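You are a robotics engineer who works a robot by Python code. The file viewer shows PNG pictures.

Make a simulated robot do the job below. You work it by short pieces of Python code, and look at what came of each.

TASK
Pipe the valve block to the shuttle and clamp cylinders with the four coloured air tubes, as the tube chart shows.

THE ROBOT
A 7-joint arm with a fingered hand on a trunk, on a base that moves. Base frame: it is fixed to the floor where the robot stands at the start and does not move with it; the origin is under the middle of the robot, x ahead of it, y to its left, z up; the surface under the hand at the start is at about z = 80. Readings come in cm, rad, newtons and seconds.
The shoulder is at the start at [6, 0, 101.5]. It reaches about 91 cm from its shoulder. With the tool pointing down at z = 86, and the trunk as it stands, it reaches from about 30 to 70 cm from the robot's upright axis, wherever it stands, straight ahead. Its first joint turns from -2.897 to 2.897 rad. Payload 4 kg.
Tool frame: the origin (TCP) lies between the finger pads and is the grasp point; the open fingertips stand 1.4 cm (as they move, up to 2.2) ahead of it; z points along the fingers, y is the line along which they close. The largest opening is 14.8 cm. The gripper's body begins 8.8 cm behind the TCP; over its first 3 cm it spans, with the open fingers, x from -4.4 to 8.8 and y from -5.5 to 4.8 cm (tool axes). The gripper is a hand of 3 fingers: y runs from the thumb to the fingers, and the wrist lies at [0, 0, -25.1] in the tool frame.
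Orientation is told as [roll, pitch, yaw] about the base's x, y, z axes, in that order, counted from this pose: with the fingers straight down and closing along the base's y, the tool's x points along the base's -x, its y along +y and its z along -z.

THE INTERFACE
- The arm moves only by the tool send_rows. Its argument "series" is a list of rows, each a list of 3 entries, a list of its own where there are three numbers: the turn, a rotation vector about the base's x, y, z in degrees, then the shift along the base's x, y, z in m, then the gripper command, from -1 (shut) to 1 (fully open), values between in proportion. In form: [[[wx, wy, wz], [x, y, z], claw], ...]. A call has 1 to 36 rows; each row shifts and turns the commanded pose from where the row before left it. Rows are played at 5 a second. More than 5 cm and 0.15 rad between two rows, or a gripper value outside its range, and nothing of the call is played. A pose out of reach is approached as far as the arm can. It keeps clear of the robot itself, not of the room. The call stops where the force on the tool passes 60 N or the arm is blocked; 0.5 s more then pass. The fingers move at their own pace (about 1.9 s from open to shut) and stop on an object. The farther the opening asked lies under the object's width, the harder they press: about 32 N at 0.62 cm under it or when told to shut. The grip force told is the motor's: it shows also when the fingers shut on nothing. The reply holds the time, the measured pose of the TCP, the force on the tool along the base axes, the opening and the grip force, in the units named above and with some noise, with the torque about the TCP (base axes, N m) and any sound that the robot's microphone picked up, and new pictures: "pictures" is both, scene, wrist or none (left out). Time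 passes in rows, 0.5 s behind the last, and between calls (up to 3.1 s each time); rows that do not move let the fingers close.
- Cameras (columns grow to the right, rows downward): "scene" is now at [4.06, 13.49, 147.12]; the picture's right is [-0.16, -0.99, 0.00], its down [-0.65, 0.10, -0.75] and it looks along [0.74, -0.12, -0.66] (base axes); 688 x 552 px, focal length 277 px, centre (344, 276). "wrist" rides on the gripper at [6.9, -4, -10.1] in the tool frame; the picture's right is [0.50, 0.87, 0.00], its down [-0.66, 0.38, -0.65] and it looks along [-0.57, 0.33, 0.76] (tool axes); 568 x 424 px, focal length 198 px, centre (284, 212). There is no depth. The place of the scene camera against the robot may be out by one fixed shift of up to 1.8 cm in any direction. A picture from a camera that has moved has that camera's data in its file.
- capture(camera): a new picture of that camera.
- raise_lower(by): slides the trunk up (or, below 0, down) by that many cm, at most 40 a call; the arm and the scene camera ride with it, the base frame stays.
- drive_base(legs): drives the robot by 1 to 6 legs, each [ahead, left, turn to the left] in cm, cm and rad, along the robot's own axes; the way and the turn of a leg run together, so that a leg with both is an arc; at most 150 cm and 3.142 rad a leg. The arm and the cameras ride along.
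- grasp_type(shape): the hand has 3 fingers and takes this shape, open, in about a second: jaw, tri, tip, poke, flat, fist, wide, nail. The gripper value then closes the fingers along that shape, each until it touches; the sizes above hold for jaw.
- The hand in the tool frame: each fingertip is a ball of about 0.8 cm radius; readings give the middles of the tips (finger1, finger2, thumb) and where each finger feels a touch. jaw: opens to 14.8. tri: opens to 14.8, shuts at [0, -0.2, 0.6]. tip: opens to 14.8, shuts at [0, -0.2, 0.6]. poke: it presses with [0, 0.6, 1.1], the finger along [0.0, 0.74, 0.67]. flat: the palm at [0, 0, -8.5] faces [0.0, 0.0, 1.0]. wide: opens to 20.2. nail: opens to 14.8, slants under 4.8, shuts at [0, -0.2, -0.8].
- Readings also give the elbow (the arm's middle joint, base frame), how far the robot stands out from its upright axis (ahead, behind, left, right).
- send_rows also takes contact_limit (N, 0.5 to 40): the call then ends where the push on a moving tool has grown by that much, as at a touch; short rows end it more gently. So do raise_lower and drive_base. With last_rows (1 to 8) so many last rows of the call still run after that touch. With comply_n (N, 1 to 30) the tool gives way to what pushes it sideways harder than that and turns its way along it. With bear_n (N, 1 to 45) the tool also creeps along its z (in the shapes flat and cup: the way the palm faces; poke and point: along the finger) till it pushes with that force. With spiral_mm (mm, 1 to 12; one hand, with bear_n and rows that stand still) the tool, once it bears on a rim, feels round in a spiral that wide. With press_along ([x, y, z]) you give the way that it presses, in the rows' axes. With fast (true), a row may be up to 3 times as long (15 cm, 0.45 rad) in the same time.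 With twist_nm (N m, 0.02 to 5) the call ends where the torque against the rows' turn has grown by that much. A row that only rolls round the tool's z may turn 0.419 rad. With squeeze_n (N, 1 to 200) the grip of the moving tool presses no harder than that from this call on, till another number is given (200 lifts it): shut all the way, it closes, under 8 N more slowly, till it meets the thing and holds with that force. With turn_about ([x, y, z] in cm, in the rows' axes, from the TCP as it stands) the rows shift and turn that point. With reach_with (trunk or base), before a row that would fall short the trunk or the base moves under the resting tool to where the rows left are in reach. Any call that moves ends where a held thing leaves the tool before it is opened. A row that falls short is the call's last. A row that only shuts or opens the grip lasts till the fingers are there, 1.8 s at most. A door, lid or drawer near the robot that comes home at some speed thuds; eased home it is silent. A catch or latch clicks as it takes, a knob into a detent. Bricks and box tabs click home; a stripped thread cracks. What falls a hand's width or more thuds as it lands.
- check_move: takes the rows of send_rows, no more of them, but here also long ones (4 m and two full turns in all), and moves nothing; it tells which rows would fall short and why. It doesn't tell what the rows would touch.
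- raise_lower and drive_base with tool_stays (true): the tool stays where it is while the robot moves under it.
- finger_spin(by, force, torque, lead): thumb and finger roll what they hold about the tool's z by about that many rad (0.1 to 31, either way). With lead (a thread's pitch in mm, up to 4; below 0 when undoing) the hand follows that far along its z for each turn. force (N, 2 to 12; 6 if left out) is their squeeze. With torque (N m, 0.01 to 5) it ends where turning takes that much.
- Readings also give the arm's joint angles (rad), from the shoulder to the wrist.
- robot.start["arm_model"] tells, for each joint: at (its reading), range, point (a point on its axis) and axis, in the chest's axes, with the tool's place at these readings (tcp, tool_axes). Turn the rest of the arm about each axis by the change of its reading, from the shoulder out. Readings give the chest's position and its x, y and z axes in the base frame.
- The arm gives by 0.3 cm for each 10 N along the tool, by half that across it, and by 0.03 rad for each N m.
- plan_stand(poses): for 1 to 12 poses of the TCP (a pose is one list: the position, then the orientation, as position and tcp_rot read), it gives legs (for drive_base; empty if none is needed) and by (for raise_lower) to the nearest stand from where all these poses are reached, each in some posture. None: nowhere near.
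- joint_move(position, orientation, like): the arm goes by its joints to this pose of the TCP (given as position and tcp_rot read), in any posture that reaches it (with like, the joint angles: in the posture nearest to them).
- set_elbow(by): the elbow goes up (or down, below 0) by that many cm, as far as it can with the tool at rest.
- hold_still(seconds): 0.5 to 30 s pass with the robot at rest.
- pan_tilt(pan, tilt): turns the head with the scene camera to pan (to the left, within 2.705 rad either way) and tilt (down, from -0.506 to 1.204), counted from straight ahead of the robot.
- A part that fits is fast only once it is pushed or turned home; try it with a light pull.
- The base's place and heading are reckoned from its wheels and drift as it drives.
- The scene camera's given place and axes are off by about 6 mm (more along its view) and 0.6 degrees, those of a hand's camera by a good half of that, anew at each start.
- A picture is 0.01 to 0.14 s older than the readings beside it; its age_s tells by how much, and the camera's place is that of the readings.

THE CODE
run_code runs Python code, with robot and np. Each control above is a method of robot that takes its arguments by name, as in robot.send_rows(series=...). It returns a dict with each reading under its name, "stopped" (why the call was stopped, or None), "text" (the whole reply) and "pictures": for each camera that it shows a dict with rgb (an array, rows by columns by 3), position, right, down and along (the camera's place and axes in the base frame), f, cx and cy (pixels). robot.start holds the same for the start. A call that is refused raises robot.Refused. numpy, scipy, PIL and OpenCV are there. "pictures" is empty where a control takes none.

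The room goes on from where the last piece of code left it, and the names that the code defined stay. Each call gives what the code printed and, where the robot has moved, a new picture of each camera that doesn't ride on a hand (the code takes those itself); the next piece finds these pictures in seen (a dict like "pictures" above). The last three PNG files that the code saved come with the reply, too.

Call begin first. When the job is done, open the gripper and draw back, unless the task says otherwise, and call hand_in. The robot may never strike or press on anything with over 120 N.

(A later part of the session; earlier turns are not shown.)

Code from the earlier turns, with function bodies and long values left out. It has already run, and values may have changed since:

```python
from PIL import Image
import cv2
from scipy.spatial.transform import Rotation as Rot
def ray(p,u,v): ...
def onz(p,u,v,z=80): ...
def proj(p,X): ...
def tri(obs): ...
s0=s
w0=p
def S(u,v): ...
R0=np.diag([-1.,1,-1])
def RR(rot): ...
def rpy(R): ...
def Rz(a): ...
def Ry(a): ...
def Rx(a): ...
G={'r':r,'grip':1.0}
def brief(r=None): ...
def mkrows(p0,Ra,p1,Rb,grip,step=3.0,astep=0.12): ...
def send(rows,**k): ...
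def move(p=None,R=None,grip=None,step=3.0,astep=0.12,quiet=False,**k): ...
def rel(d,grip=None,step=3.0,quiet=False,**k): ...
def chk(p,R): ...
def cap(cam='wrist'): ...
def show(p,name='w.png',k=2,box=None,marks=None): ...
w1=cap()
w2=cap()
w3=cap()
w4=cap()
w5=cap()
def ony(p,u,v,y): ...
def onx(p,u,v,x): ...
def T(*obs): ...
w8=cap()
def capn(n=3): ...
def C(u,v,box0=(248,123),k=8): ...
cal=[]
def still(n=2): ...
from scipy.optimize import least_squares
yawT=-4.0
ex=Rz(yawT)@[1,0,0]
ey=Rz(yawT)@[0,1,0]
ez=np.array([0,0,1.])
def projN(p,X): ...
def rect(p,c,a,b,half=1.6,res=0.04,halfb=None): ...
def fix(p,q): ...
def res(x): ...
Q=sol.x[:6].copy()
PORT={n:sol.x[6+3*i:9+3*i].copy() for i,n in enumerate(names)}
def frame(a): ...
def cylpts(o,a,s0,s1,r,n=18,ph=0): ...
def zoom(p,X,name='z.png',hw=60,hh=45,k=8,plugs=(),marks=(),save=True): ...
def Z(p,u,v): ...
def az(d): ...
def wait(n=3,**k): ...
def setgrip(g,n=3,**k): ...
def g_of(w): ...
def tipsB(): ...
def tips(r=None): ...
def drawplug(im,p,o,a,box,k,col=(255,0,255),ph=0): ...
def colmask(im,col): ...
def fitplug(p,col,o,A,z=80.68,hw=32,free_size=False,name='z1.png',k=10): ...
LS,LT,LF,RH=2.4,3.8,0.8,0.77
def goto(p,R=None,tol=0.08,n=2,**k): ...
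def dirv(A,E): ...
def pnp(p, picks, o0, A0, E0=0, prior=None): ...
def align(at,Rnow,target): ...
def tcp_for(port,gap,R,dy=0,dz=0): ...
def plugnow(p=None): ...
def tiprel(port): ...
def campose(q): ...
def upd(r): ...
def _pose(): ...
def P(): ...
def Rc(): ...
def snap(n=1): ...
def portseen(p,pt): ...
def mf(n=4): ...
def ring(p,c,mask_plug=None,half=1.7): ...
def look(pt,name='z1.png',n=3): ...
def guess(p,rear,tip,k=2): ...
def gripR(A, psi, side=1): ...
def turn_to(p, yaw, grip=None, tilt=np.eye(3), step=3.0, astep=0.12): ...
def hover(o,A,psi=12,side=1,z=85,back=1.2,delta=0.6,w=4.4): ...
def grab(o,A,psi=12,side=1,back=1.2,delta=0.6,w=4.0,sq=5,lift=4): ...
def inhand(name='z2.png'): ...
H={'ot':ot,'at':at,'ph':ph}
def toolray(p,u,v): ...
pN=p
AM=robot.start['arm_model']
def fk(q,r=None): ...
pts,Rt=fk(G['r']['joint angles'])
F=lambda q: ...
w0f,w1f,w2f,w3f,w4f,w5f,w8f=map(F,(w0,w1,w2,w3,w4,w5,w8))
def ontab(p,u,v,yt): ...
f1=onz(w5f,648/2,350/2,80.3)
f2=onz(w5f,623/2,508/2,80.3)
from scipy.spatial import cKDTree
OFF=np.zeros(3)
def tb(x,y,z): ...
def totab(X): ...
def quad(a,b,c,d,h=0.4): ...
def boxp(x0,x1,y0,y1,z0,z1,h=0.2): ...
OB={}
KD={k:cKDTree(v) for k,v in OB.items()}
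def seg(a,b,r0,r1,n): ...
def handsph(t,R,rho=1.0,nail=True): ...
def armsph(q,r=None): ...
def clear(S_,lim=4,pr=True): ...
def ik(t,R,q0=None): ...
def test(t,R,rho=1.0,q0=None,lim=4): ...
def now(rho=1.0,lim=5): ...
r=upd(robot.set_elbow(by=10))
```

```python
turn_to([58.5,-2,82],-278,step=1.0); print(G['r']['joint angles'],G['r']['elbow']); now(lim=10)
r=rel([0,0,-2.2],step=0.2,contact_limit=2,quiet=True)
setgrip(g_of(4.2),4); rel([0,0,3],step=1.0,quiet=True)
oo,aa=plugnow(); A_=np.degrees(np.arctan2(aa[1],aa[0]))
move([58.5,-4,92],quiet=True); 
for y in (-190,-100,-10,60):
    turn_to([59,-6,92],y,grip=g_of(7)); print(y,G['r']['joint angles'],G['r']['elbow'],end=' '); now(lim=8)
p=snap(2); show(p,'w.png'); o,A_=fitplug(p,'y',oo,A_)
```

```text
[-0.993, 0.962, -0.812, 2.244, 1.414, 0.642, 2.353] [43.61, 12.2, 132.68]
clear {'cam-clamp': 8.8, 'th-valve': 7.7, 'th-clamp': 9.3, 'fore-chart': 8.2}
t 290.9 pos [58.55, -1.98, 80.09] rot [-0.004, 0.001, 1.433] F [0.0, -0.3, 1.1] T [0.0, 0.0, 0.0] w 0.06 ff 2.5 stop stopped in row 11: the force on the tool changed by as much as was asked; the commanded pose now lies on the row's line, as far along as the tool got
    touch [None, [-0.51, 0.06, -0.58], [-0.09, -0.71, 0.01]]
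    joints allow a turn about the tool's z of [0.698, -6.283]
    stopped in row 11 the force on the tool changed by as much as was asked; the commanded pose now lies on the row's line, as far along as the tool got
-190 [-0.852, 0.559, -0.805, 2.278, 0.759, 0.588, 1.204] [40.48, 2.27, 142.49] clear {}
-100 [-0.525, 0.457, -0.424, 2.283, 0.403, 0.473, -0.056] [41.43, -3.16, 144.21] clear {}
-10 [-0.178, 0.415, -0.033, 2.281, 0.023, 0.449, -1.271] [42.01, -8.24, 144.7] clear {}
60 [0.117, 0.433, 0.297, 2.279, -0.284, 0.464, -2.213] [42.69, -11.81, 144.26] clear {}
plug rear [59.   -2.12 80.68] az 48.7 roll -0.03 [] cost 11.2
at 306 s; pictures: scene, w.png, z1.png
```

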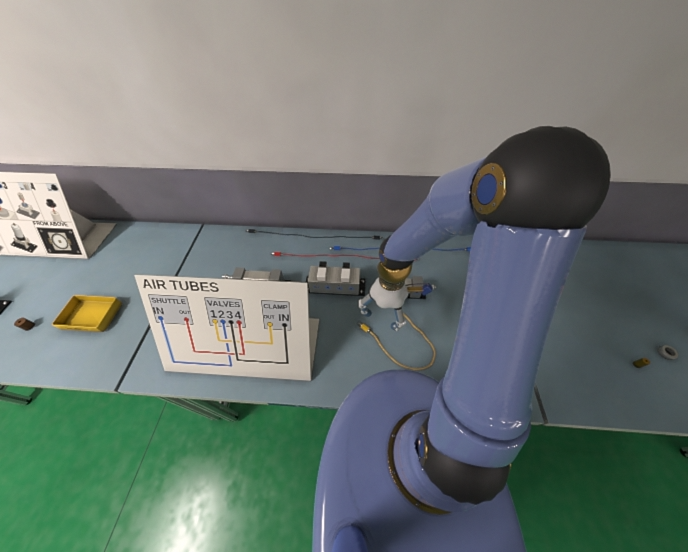

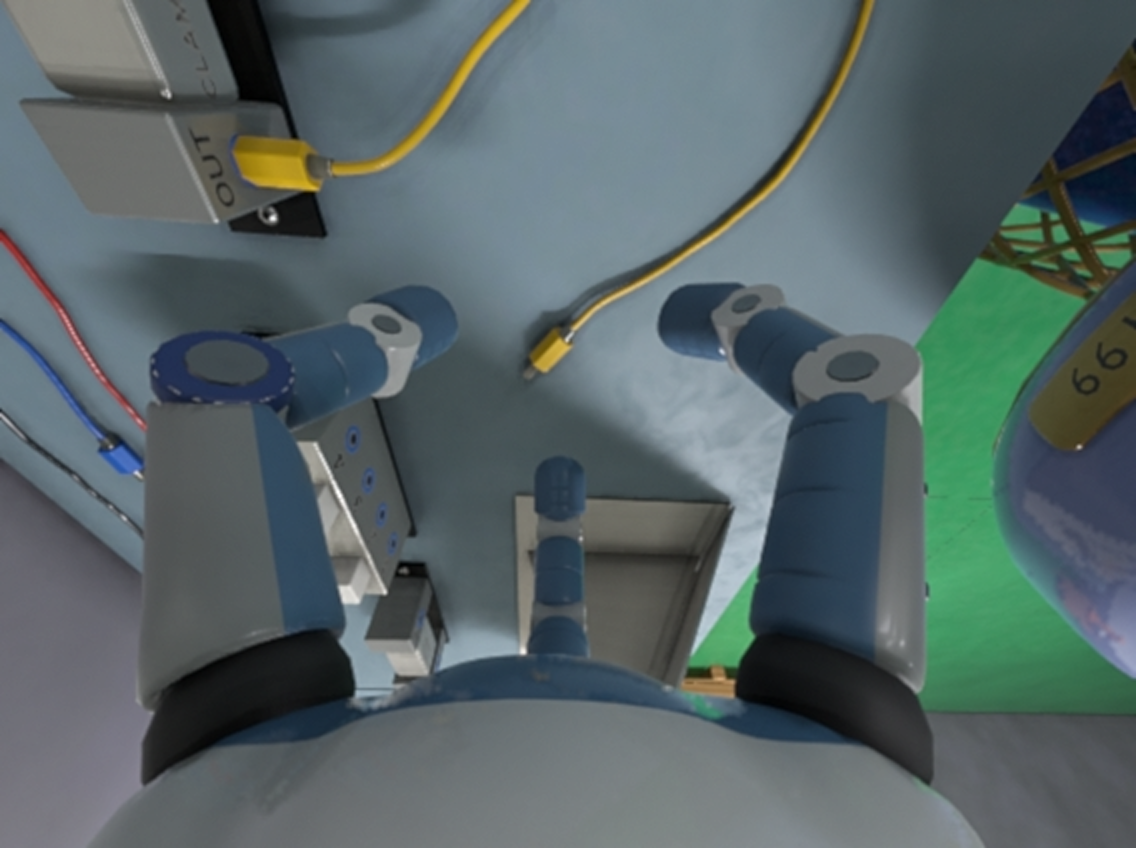

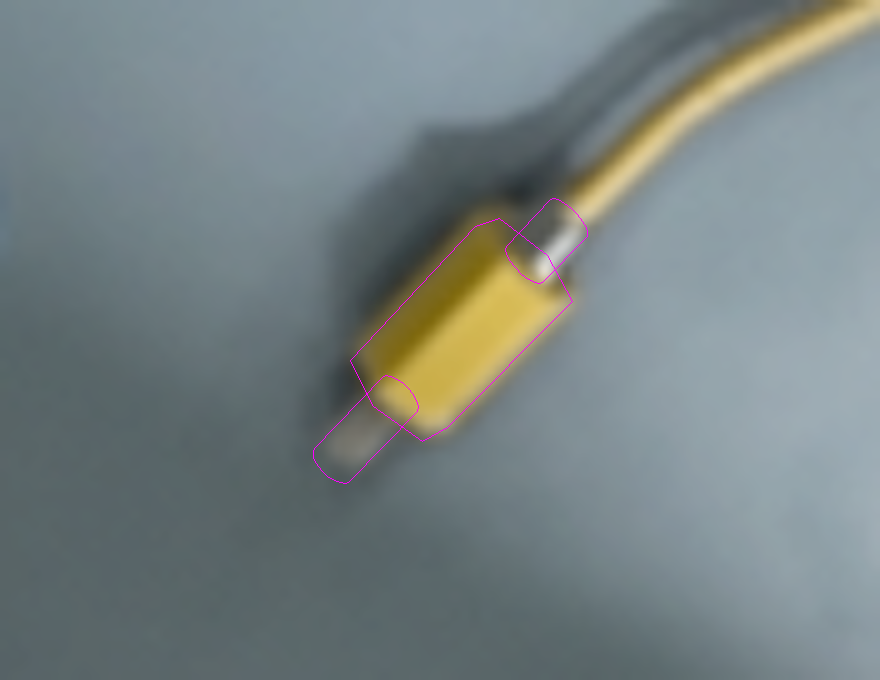

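```python
def insR(at,roll=0,side=1,dtau=0):
    Rb_=Rz(11 if side==1 else -79)@R0
    # bring the axis' azimuth, then its pitch, onto ex
    a=Rb_@at; Rb_=Rz(yawT-np.degrees(np.arctan2(a[1],a[0])))@Rb_
    R=align(at,Rb_,ex)
    return Rot.from_rotvec(ex*np.radians(roll)).as_matrix()@Rot.from_rotvec(-ey*np.radians(dtau)).as_matrix()@R
def nrm(v): v=np.array(v,float); return v/np.linalg.norm(v)
for ot_,at_ in [([-1.11,-0.83,-0.43],nrm([-0.96,-0.25,0.12])),([-1.52,-0.56,-0.34],nrm([-0.99,-0.12,0.1])),([-2.3,-0.65,-0.3],nrm([-0.99,-0.12,0.1])),([-1.4,-0.8,-0.3],nrm([-0.92,-0.25,0.3]))]:
    for roll in (-20,0,20,35,50):
        R=insR(at_,roll); t=PORT['v1']-R@(np.array(ot_)+at_*LS)
        print(roll,end=' '); clear(handsph(t,R),lim=2.5)
    print()
```

```text
-20 clear {'f2-valve': 0.7, 'th-valve': 2.1}
0 clear {'f2-valve': 0.4, 'th-valve': 2.0}
20 clear {'f2-valve': 0.4, 'th-valve': 1.9}
35 clear {'palm-valve': 2.5, 'f2-valve': 0.6, 'th-valve': 1.9}
50 clear {'palm-valve': 1.2, 'f2-valve': 0.2, 'th-valve': 1.9}

-20 clear {'f2-valve': 0.4}
0 clear {'f2-valve': -0.0}
20 clear {'f2-valve': 0.2}
35 clear {'palm-valve': 2.5, 'f2-valve': 0.3}
50 clear {'palm-valve': 1.3, 'f2-valve': -0.2}

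-20 clear {'f2-valve': 1.0}
0 clear {'f2-valve': 0.6}
20 clear {'f2-valve': 0.9}
35 clear {'f2-valve': 0.9}
50 clear {'palm-valve': 2.0, 'f2-valve': 0.6}

-20 clear {'palm-chart': -0.6, 'f2-valve': 1.3}
0 clear {'palm-chart': -0.8, 'f2-valve': 1.1}
20 clear {'palm-chart': 2.0, 'f2-valve': 1.1}
35 clear {'f2-valve': 1.2}
50 clear {'f2-valve': 1.3}
at 306 s; pictures: none, as the robot has not moved
```

```python
hover(o,A_,w=7); now()
p=snap(2); o,A_=fitplug(p,'y',o,A_,name='z0.png')
p=grab(o,A_,back=1.2,delta=0.7,psi=10)
```

```text
clear {}
plug rear [59.03 -2.28 80.68] az 49.1 roll -0.04 [] cost 26.2
t 315.4 pos [57.58, -2.67, 80.28] rot [0.005, 0.007, 1.21] F [-0.9, -0.6, 2.3] T [0.01, 0.02, -0.02] w 4.03 ff 0.1 stop stopped in row 14: the force on the tool changed by as much as was asked; the commanded pose now lies on the row's line, as far along as the tool got
    joints allow a turn about the tool's z of [6.283, -1.571]
    stopped in row 14 the force on the tool changed by as much as was asked; the commanded pose now lies on the row's line, as far along as the tool got
down at [57.7  -2.76 80.26]
t 319.4 pos [57.72, -2.65, 80.2] rot [0.003, 0.006, 1.21] F [0.5, 0.0, 3.1] T [-0.01, -0.03, 0.02] w 0.03 ff 5.4 stop None
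    mean force [0.64, 0.1, 2.74]
    joints allow a turn about the tool's z of [6.283, -1.571]
   tips [[0.75, 0.43, -0.88], [-0.44, 0.24, -0.69], [-0.03, -0.79, -0.69]] touch None
t 321.8 pos [57.67, -2.6, 84.18] rot [0.004, 0.006, 1.21] F [-0.2, 0.0, 0.0] T [-0.03, -0.02, -0.04] w 0.03 ff 5.4 stop None
    mean force [-0.15, 0.08, -0.2]
    joints allow a turn about the tool's z of [6.283, -1.571]
   tips [[0.75, 0.43, -0.88], [-0.44, 0.24, -0.69], [-0.03, -0.79, -0.69]] touch None
at 322 s; pictures: scene, z0.png, z1.png, z2.png
```

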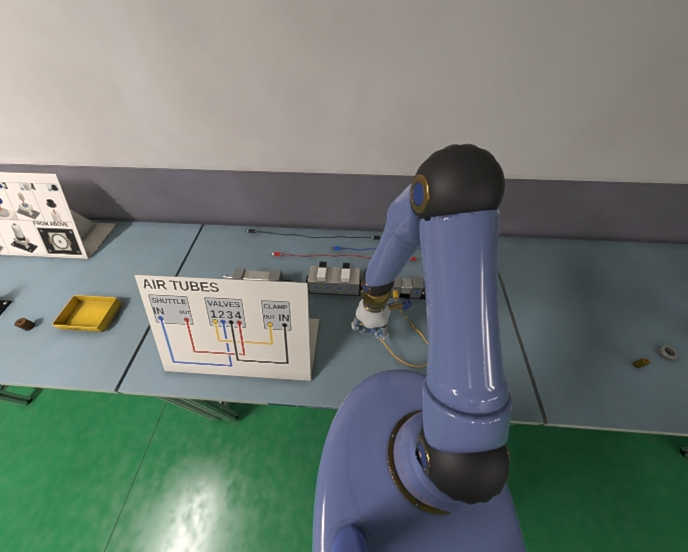

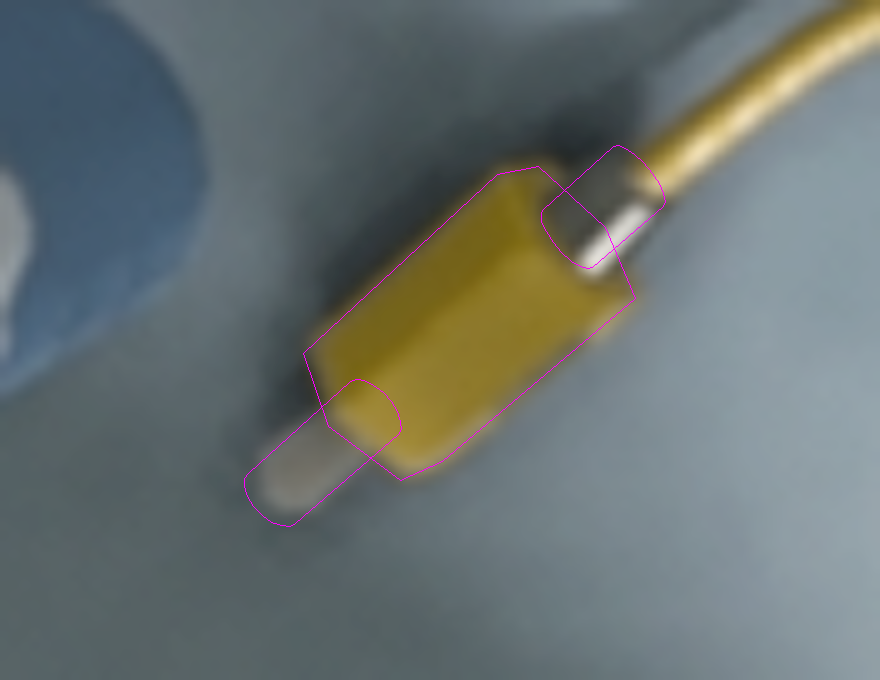

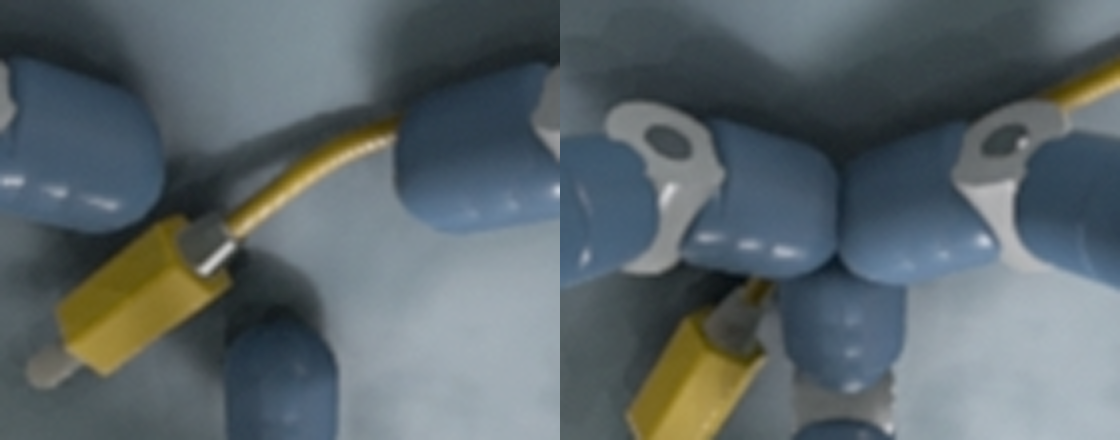

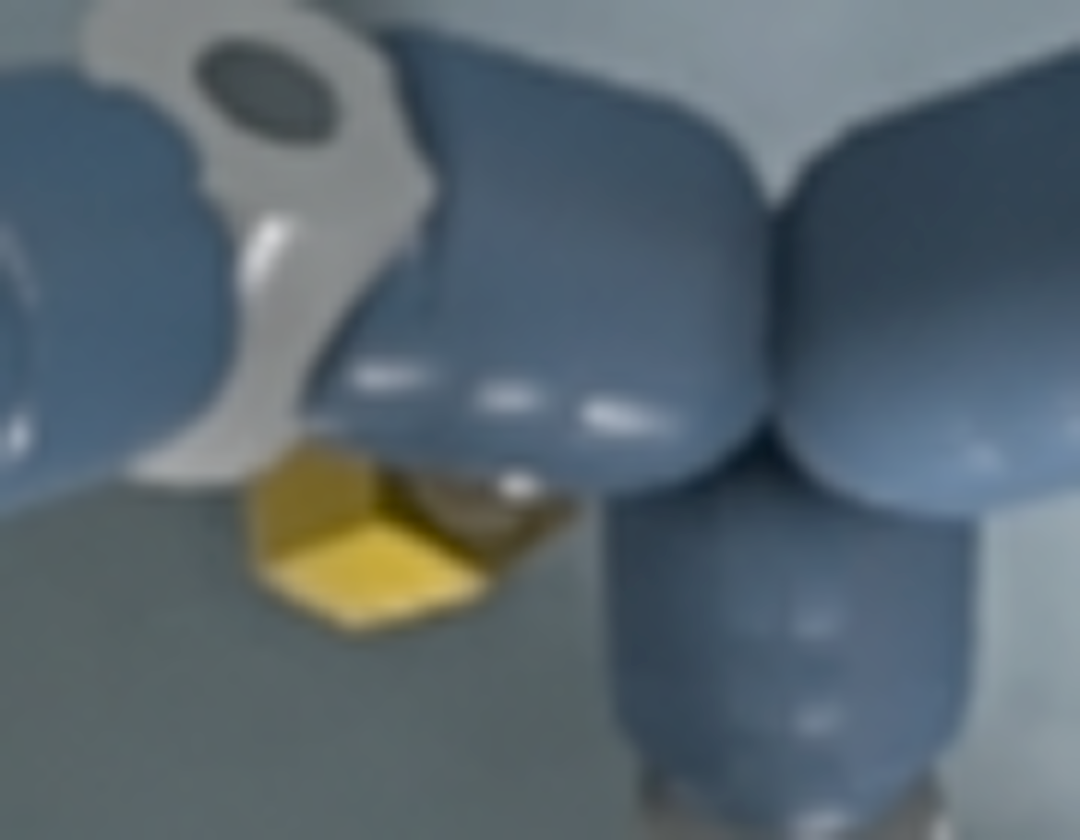

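```python
rel(az(55)*3,step=1.0,quiet=True)
r=rel([0,0,-4.2],step=0.2,contact_limit=2,quiet=True)
setgrip(g_of(4.2),4); rel([0,0,5],step=1.0,quiet=True); setgrip(g_of(7),3)
p=snap(2); show(p,'w.png'); o,A_=fitplug(p,'y',P()+az(50)*2,50)
```

```text
t 328.4 pos [59.44, -0.13, 80.22] rot [0.004, 0.006, 1.21] F [0.0, -0.8, 0.7] T [0.0, 0.02, -0.03] w 0.03 ff 4.5 stop stopped in row 21: the force on the tool changed by as much as was asked; the commanded pose now lies on the row's line, as far along as the tool got
    joints allow a turn about the tool's z of [6.283, -1.571]
    stopped in row 21 the force on the tool changed by as much as was asked; the commanded pose now lies on the row's line, as far along as the tool got
plug rear [59.77  0.4  80.68] az 54.9 roll 0.05 [] cost 12.2
at 333 s; pictures: scene, w.png, z1.png
```

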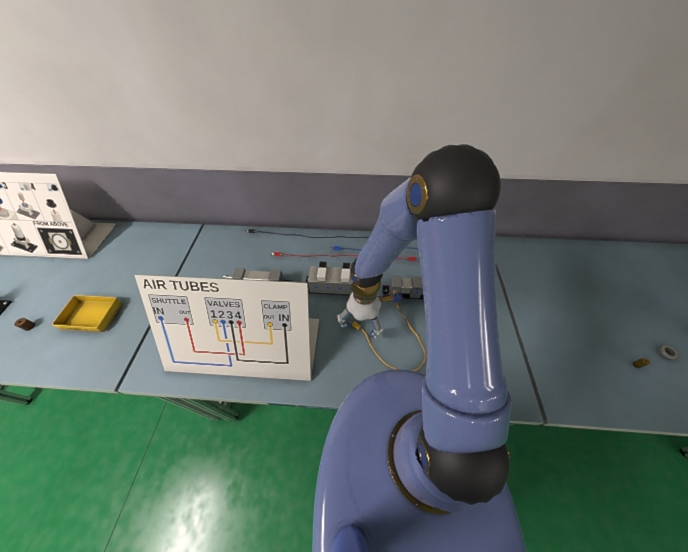

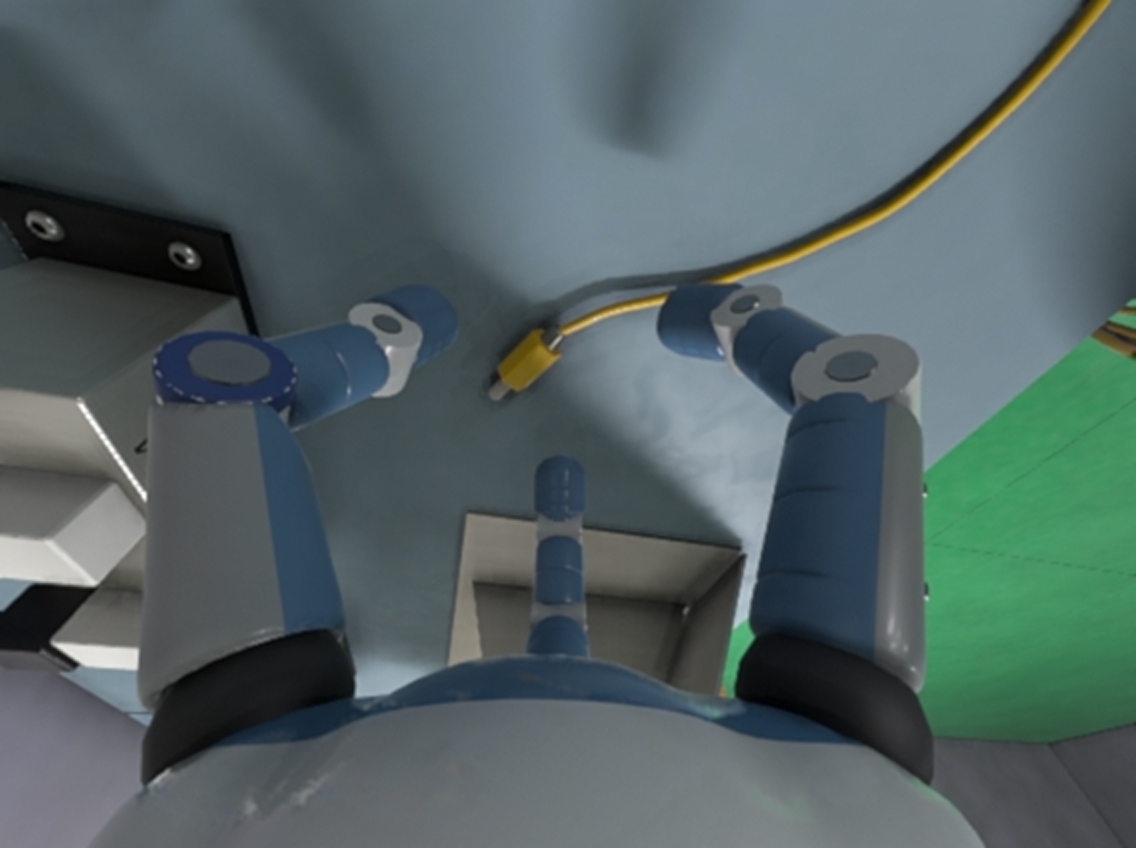

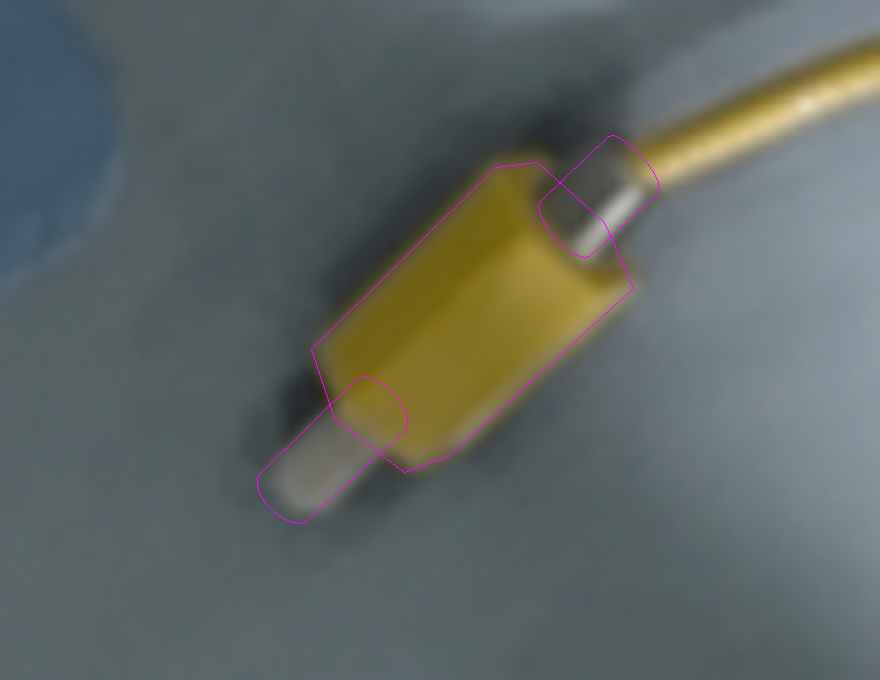

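```python
e2=az(150); Mir=2*np.outer(e2,e2)-np.eye(3); Mir[2,2]=1
for ot_,at_ in [([-1.11,-0.83,-0.43],nrm([-0.96,-0.25,0.12]))]:
    ot_=Mir@ot_; at_=Mir@at_
    for roll in (0,15,25,35):
        R=insR(at_,roll,side=-1)
        for back in (0,3):
            t=PORT['v1']-R@(np.array(ot_)+at_*LS)-ex*back
            print(roll,back,end=' '); test(t,R,lim=4)
```

```text
0 0 ik err 0.02 [-0.82  0.91 -0.35  1.73  0.45  0.47  0.  ] elbow [ 45.98   9.13 133.49] clear {'palm-valve': 3.6, 'cam-chart': 1.3, 'f1-valve': 2.2, 'f2-valve': -0.0, 'th-valve': 3.9, 'fore-chart': 3.4}
0 3 ik err 0.02 [-0.88  0.87 -0.37  1.84  0.51  0.42 -0.02] elbow [ 44.31   9.77 134.57] clear {'palm-chart': 1.1, 'cam-chart': -0.7, 'f2-valve': 2.7, 'fore-chart': 1.1}
15 0 ik err 0.02 [-0.44  0.84 -0.01  1.87  0.72  0.26 -0.44] elbow [ 50.26   0.81 135.24] clear {'palm-valve': 3.2, 'cam-chart': 3.2, 'f1-valve': 2.1, 'f2-valve': -0.5, 'th-valve': 3.9}
15 3 ik err 0.02 [-0.44  0.8   0.04  1.97  0.8   0.19 -0.51] elbow [ 49.53   0.56 136.26] clear {'palm-chart': 2.6, 'cam-chart': 1.9, 'f2-valve': 2.5, 'fore-chart': 2.9}
25 0 ik err 0.01 [-0.07  0.89  0.34  1.92  0.85  0.14 -0.75] elbow [ 53.53  -7.65 133.94] clear {'palm-valve': 2.9, 'f1-valve': 2.1, 'f2-valve': -0.5, 'th-valve': 3.9}
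25 3 ik err 0.01 [ 0.01  0.89  0.46  2.03  0.87  0.02 -0.79] elbow [ 53.54  -9.47 134.15] clear {'cam-chart': 3.8, 'f2-valve': 2.5}
35 0 ik err 0.01 [ 0.27  1.05  0.66  1.95  0.78  0.04 -0.91] elbow [ 55.46 -16.92 129.61] clear {'palm-valve': 2.0, 'f1-valve': 2.1, 'f2-valve': -0.5, 'th-valve': 3.9}
35 3 ik err 0.01 [ 0.34  1.08  0.75  2.06  0.71 -0.07 -0.88] elbow [ 55.29 -18.92 128.95] clear {'f2-valve': 2.5}
at 333 s; pictures: none, as the robot has not moved
```

```python
for a_,b_ in [((415,124),(447,315)),((497,123),(507,297)),((502,187),(521,340)),((426,186),(463,360)),((447,270),(493,403)),((511,267),(545,392)),((514,319),(553,432)),((455,319),(503,441)),((497,41),(492,247)),((526,344),(568,440))]:
    X,e=T((w5f,*a_),(w4f,*b_)); print(totab(X),e)
def overlay(p,name='w.png',k=2):
    im=cv2.resize(p['rgb'],None,fx=k,fy=k,interpolation=cv2.INTER_CUBIC)
    for bx in BOXES:
        c=np.array([[tb(x,y,z) for z in bx[4:6]] for x,y in [(bx[0],bx[2]),(bx[1],bx[2]),(bx[1],bx[3]),(bx[0],bx[3])]])
        if ((c-p['position'])@p['along']).min()<1: continue
        u,v=projN(p,c); q=np.stack([(u+.5)*k-.5,(v+.5)*k-.5],-1).round().astype(np.int32)
        cv2.polylines(im,[q[:,1].copy()],True,(255,0,255),1)
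        for i in range(4): cv2.line(im,tuple(q[i,0].tolist()),tuple(q[i,1].tolist()),(255,0,255),1)
    Image.fromarray(im).save(name)
BOXES=[(71.68,77.7,5.2,21.8,80,86.8),(72.6,76.6,8.3,11.2,86.8,90),(72.6,76.6,15.9,18.8,86.8,90)]
overlay(F(cal[11])); overlay(F(cal[2]),'w2.png')
```

```text
[76.1   8.68 87.12] [[-0.1, 0.0], [0.1, 0.0]]
[71.82  8.7  86.92] [[-0.3, -0.1], [0.2, 0.0]]
[71.81 11.53 87.65] [[-0.3, -0.1], [0.3, 0.0]]
[75.67 11.19 89.06] [[-0.5, -0.2], [0.4, 0.0]]
[75.95 16.22 87.36] [[0.1, 0.0], [-0.0, 0.0]]
[71.63 15.93 87.92] [[0.6, 0.2], [-0.6, -0.0]]
[71.69 18.68 89.44] [[-0.3, -0.1], [0.2, 0.0]]
[75.65 18.63 89.33] [[-1.1, -0.4], [1.0, 0.1]]
[71.45  5.54 87.04] [[-1.0, -0.5], [0.8, 0.1]]
[71.33 21.67 87.33] [[-0.3, -0.1], [0.3, 0.0]]
at 333 s; pictures: w.png, w2.png
```

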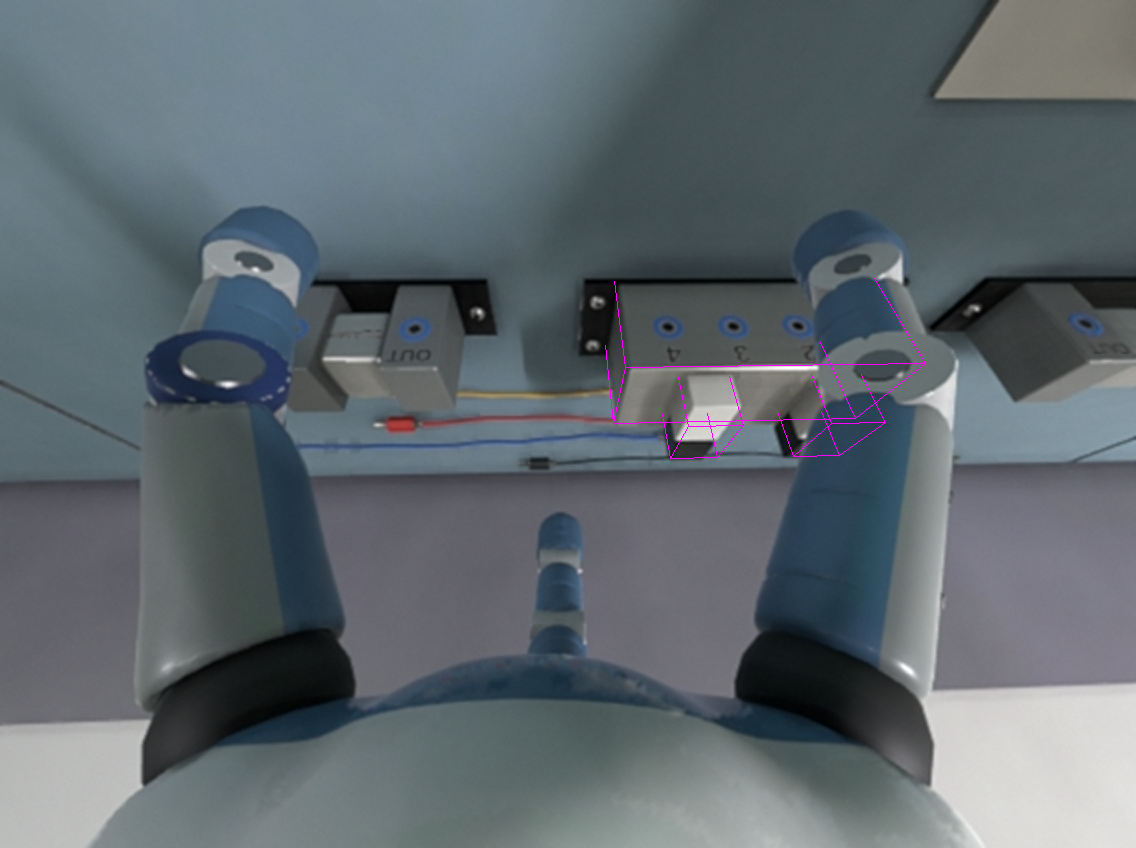

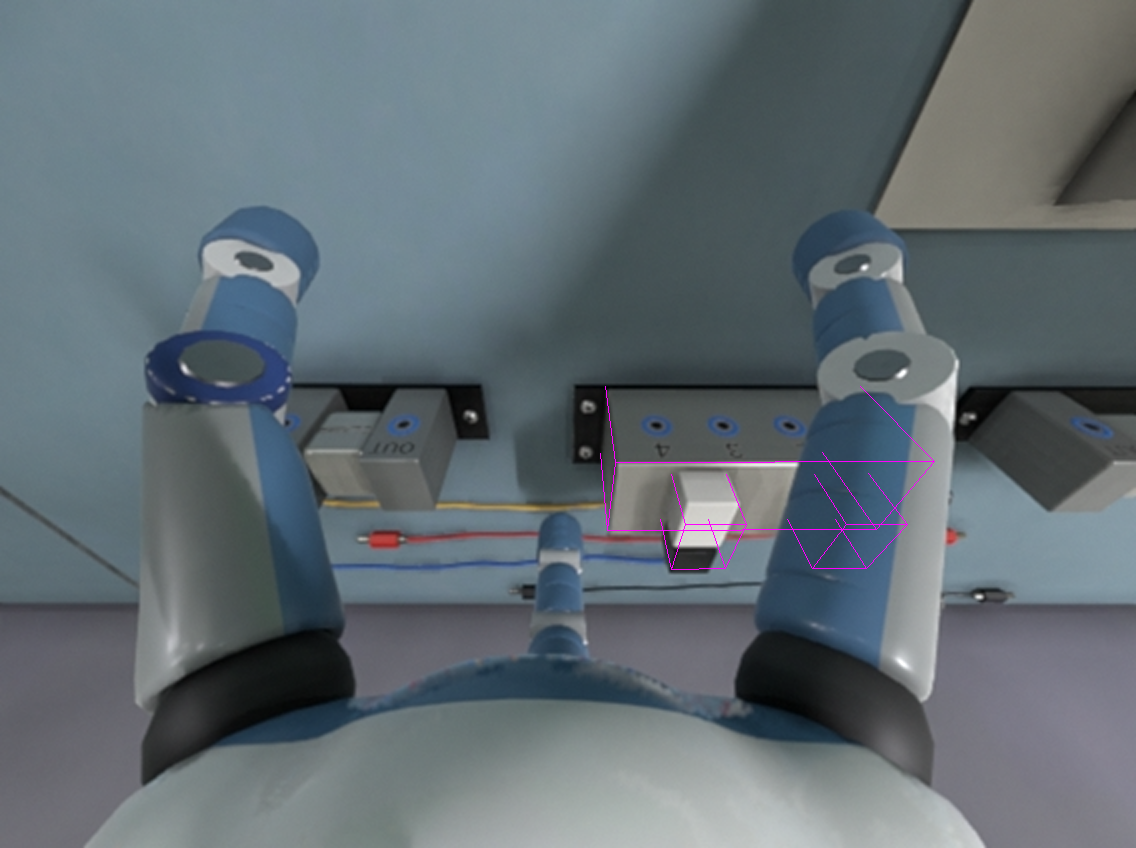

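```python
OB['valve']=np.vstack([boxp(71.68,77.7,5.2,21.8,80,86.8),boxp(72.4,79.5,8.5,11.1,86.8,88.9),boxp(72.4,79.5,16.1,18.7,86.8,88.9)])
KD['valve']=cKDTree(OB['valve'])
def down(o,A,psi=12,side=1,back=1.2,delta=0.6,w=4.0):
    G['side']=side
    t=hover(o,A,psi,side,z=82,back=back,delta=delta,w=w)
    goto(t,tol=0.15,n=1)
    r=rel([0,0,-2.5],step=0.15,contact_limit=2.5,quiet=True); print('down at',P())
    p=snap(); G['i1']=zoom(p,P(),'z1.png',hw=80,hh=60,k=6); return p
def shut(sq=5,lift=4):
    r=setgrip(-1,8,squeeze_n=sq,bear_n=3); wait(4); brief(); tips()
    p=snap(); zoom(p,P(),'z1.png',hw=80,hh=60,k=6)
    if lift:
        r=rel([0,0,lift],step=0.8,quiet=True); wait(3); brief(); tips()
        return inhand()
def inhand(name='z2.png'):
    p=snap(4); c=np.array([-1.9,-0.8,0]); c=c if G.get('side',1)==1 else Mir@c
    _=zoom(p,P()+Rc()@c,name,hw=45,hh=37,k=12); return p
p=down(o,A_,psi=28,back=1.0,delta=0.9,w=4.2)
```

```text
t 339.2 pos [58.39, 0.28, 80.01] rot [0.002, 0.001, 0.992] F [1.5, -0.4, 1.0] T [-0.01, -0.02, -0.05] w 4.17 ff 0.0 stop stopped in row 17: the force on the tool changed by as much as was asked; the commanded pose now lies on the row's line, as far along as the tool got
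    touch [[2.17, 1.11, 0.02], [-2.22, 0.89, 0.05], [0.0, -2.91, -0.05]]
    joints allow a turn about the tool's z of [6.283, -1.92]
    stopped in row 17 the force on the tool changed by as much as was asked; the commanded pose now lies on the row's line, as far along as the tool got
down at [58.46  0.16 80.  ]
at 339 s; pictures: scene, z1.png
```

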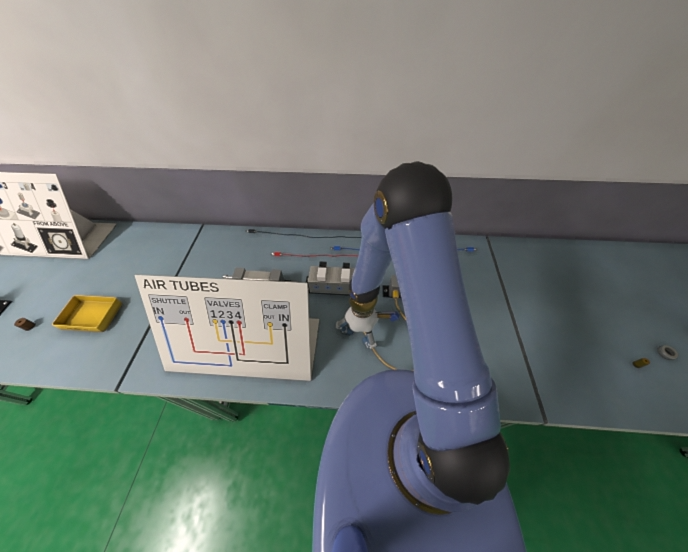

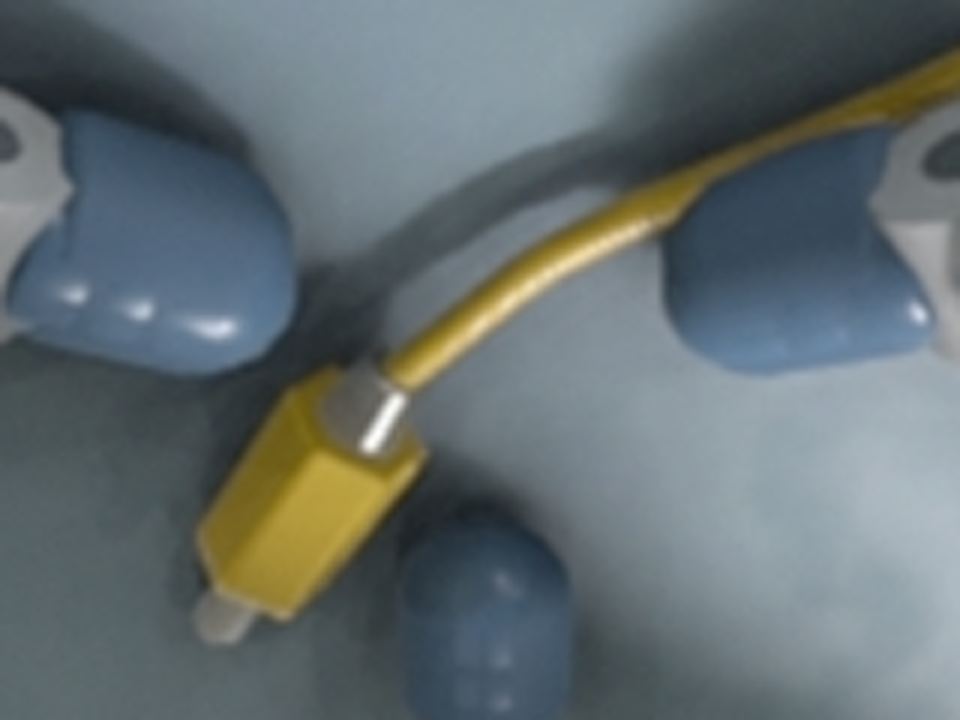

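```python
def spin(deg,d=(0,0,0),n=None):
    n=n or max(1,int(np.ceil(abs(deg)/5)))
    G['yaw']+=deg
    return send([[[0,0,deg/n],[float(x)/100/n for x in d],G['grip']]]*n)
rel([0,0,0.12],quiet=True); spin(12,-frame(az(A_))[1]*0.3+az(A_)*0.15)
p=snap(); zoom(p,P(),'z0.png',hw=80,hh=60,k=6)
p=shut()
```

```text
t 345.2 pos [58.71, 0.13, 79.95] rot [0.0, 0.002, 1.203] F [-0.2, 0.5, 2.9] T [0.0, -0.02, 0.02] w 0.33 ff 4.8 stop None
    mean force [-0.13, -0.09, 3.54]
    touch [[0.4, 0.57, -0.28], [-0.79, 0.04, -0.8], [-0.26, -0.84, -0.27]]
    joints allow a turn about the tool's z of [6.283, -1.745]
   tips [[0.72, 0.54, -0.77], [-0.62, 0.51, -0.82], [0.01, -1.08, -0.72]] touch [[0.4, 0.57, -0.28], [-0.79, 0.04, -0.8], [-0.26, -0.84, -0.27]]
t 347.2 pos [58.69, 0.19, 83.8] rot [0.001, 0.002, 1.203] F [1.0, 0.0, -0.1] T [0.01, 0.01, 0.0] w 0.25 ff 2.5 stop None
    mean force [0.03, -0.24, -0.21]
    touch [None, [-0.64, -0.03, -0.71], [-0.64, -0.71, -0.74]]
    joints allow a turn about the tool's z of [6.283, -1.571]
   tips [[0.72, 0.54, -0.77], [-0.62, 0.51, -0.82], [0.01, -1.08, -0.72]] touch [None, [-0.64, -0.03, -0.71], [-0.64, -0.71, -0.74]]
at 347 s; pictures: scene, z0.png, z1.png, z2.png
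```

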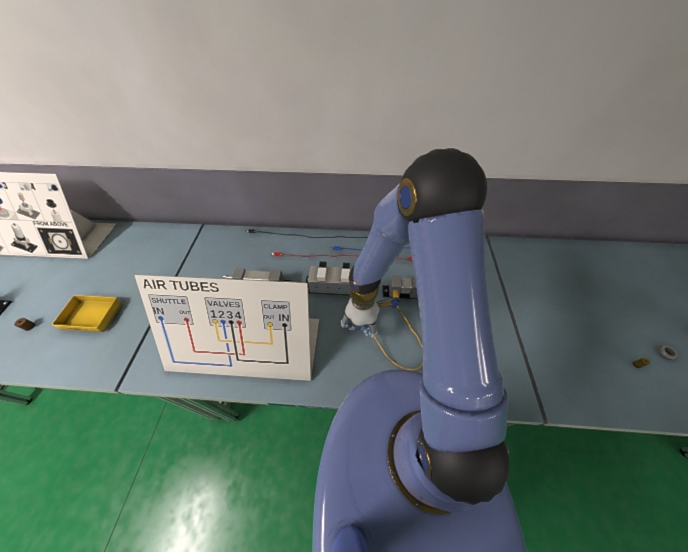

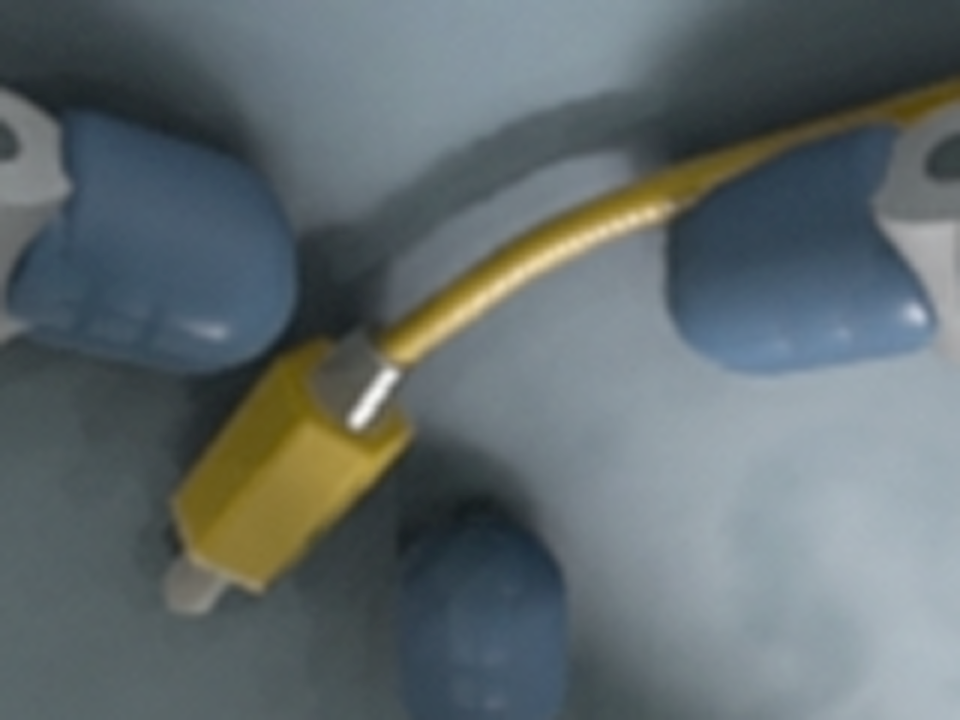

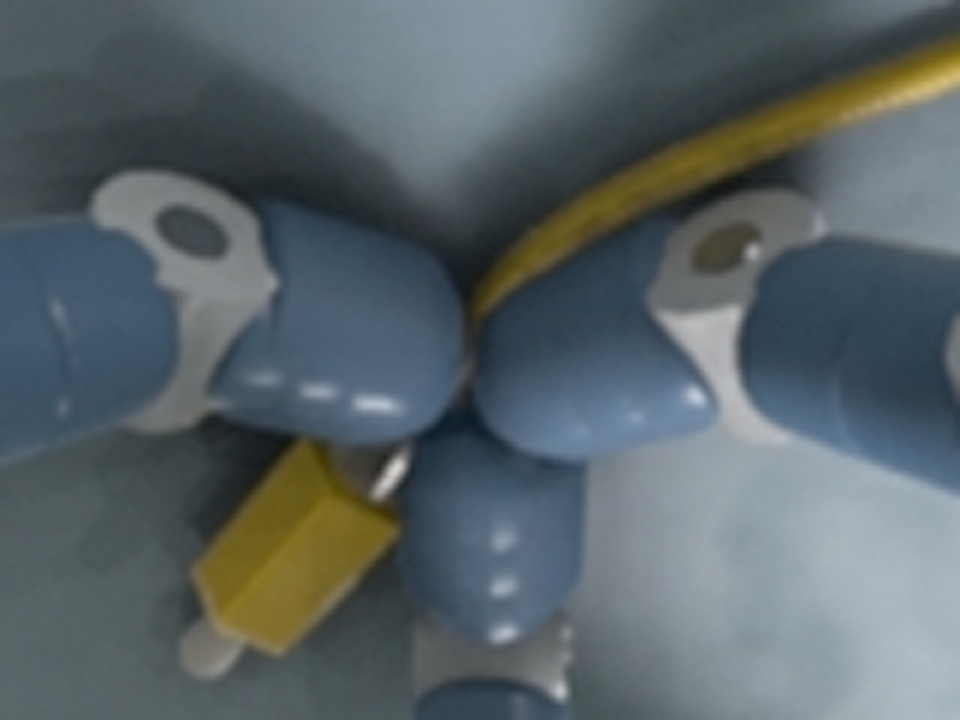

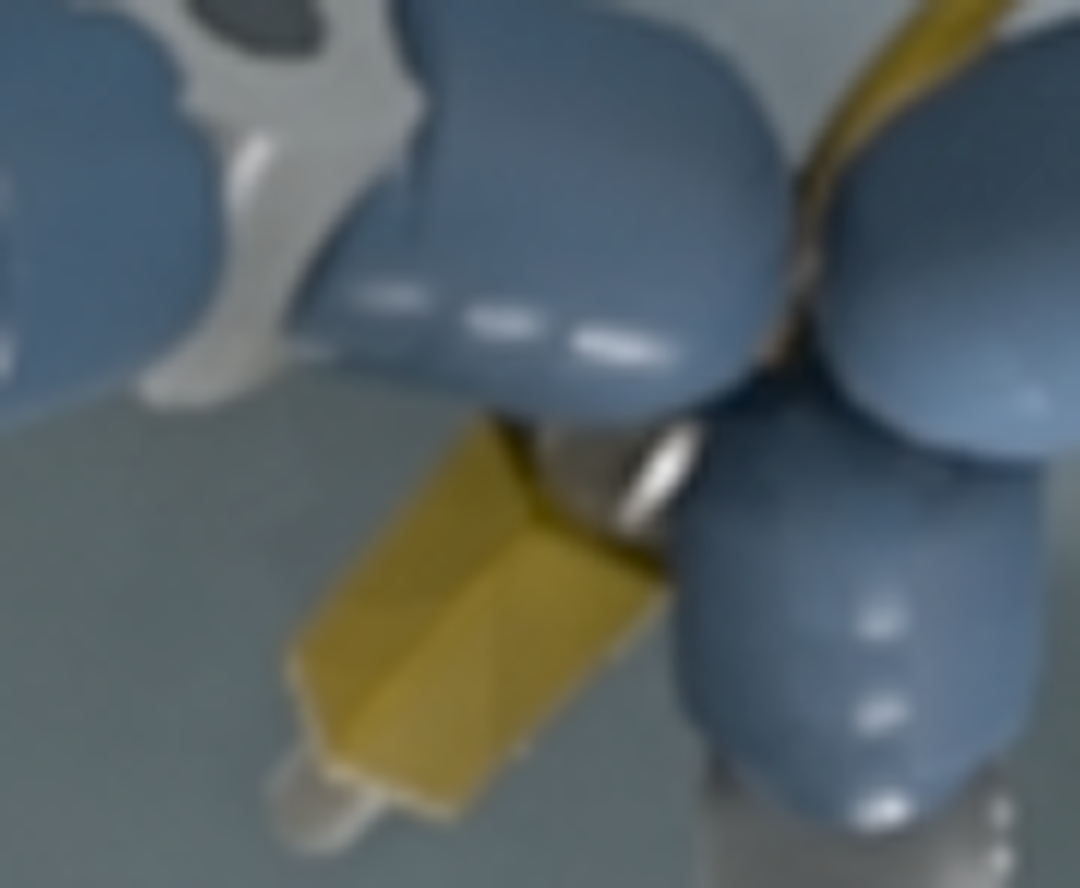

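```python
def fithand(p,pk,name='z1.png',prior=None):
    side=G.get('side',1); a0=np.array([-0.98,-0.18,0.05]); a0=a0 if side==1 else Mir@a0
    a0=p['R']@a0
    o,a,ph,ot,at=pnp(p,pk,p['tcp']+a0*1.3,np.degrees(np.arctan2(a0[1],a0[0])),np.degrees(np.arcsin(a0[2])),prior=prior)
    H.update(ot=ot,at=at,ph=ph)
    print(' angle from finger2 %.1f tau %.1f rear ahead %.2f'%(abs((np.degrees(np.arctan2(at[1],at[0]))-150+180)%360-180),np.degrees(np.arcsin(at[2])),ot@at))
    if name:
        b,k=p['box'],p['k']; im=cv2.resize(np.ascontiguousarray(p['rgb'][b[1]:b[3],b[0]:b[2]]),None,fx=k,fy=k,interpolation=cv2.INTER_CUBIC)
        drawplug(im,p,o,a,b,k,ph=ph); Image.fromarray(im).save(name)
fithand(p,[(LS,0,283,662),(LS,1,324,764),(LS,2,450,822),(0,1,537,522),(0,2,668,585)])
r=setgrip(-1,5,squeeze_n=12); brief(); tips()
p=inhand()
```

```text
rear [59.76  1.11 84.21] az 63.3 el -1.6 rms 0.26 sd [0.02 0.23 0.24 0.85 1.33]
 in tool: rear [-1.43 -0.56 -0.46] axis [-1.   -0.1   0.02] tip [-5.21 -0.92 -0.38]
 angle from finger2 35.5 tau 1.3 rear ahead 1.46
t 348.3 pos [58.69, 0.19, 83.79] rot [0.001, 0.002, 1.203] F [0.8, 0.2, -0.2] T [0.02, 0.02, 0.0] w 0.24 ff 5.3 stop None
    mean force [0.02, -0.22, -0.11]
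    touch [None, [-0.47, -0.03, -0.7], [-0.63, -0.69, -0.68]]
    joints allow a turn about the tool's z of [6.283, -1.571]
   tips [[0.72, 0.54, -0.77], [-0.62, 0.51, -0.82], [0.01, -1.08, -0.72]] touch [None, [-0.47, -0.03, -0.7], [-0.63, -0.69, -0.68]]
at 348 s; pictures: scene, z1.png, z2.png
```

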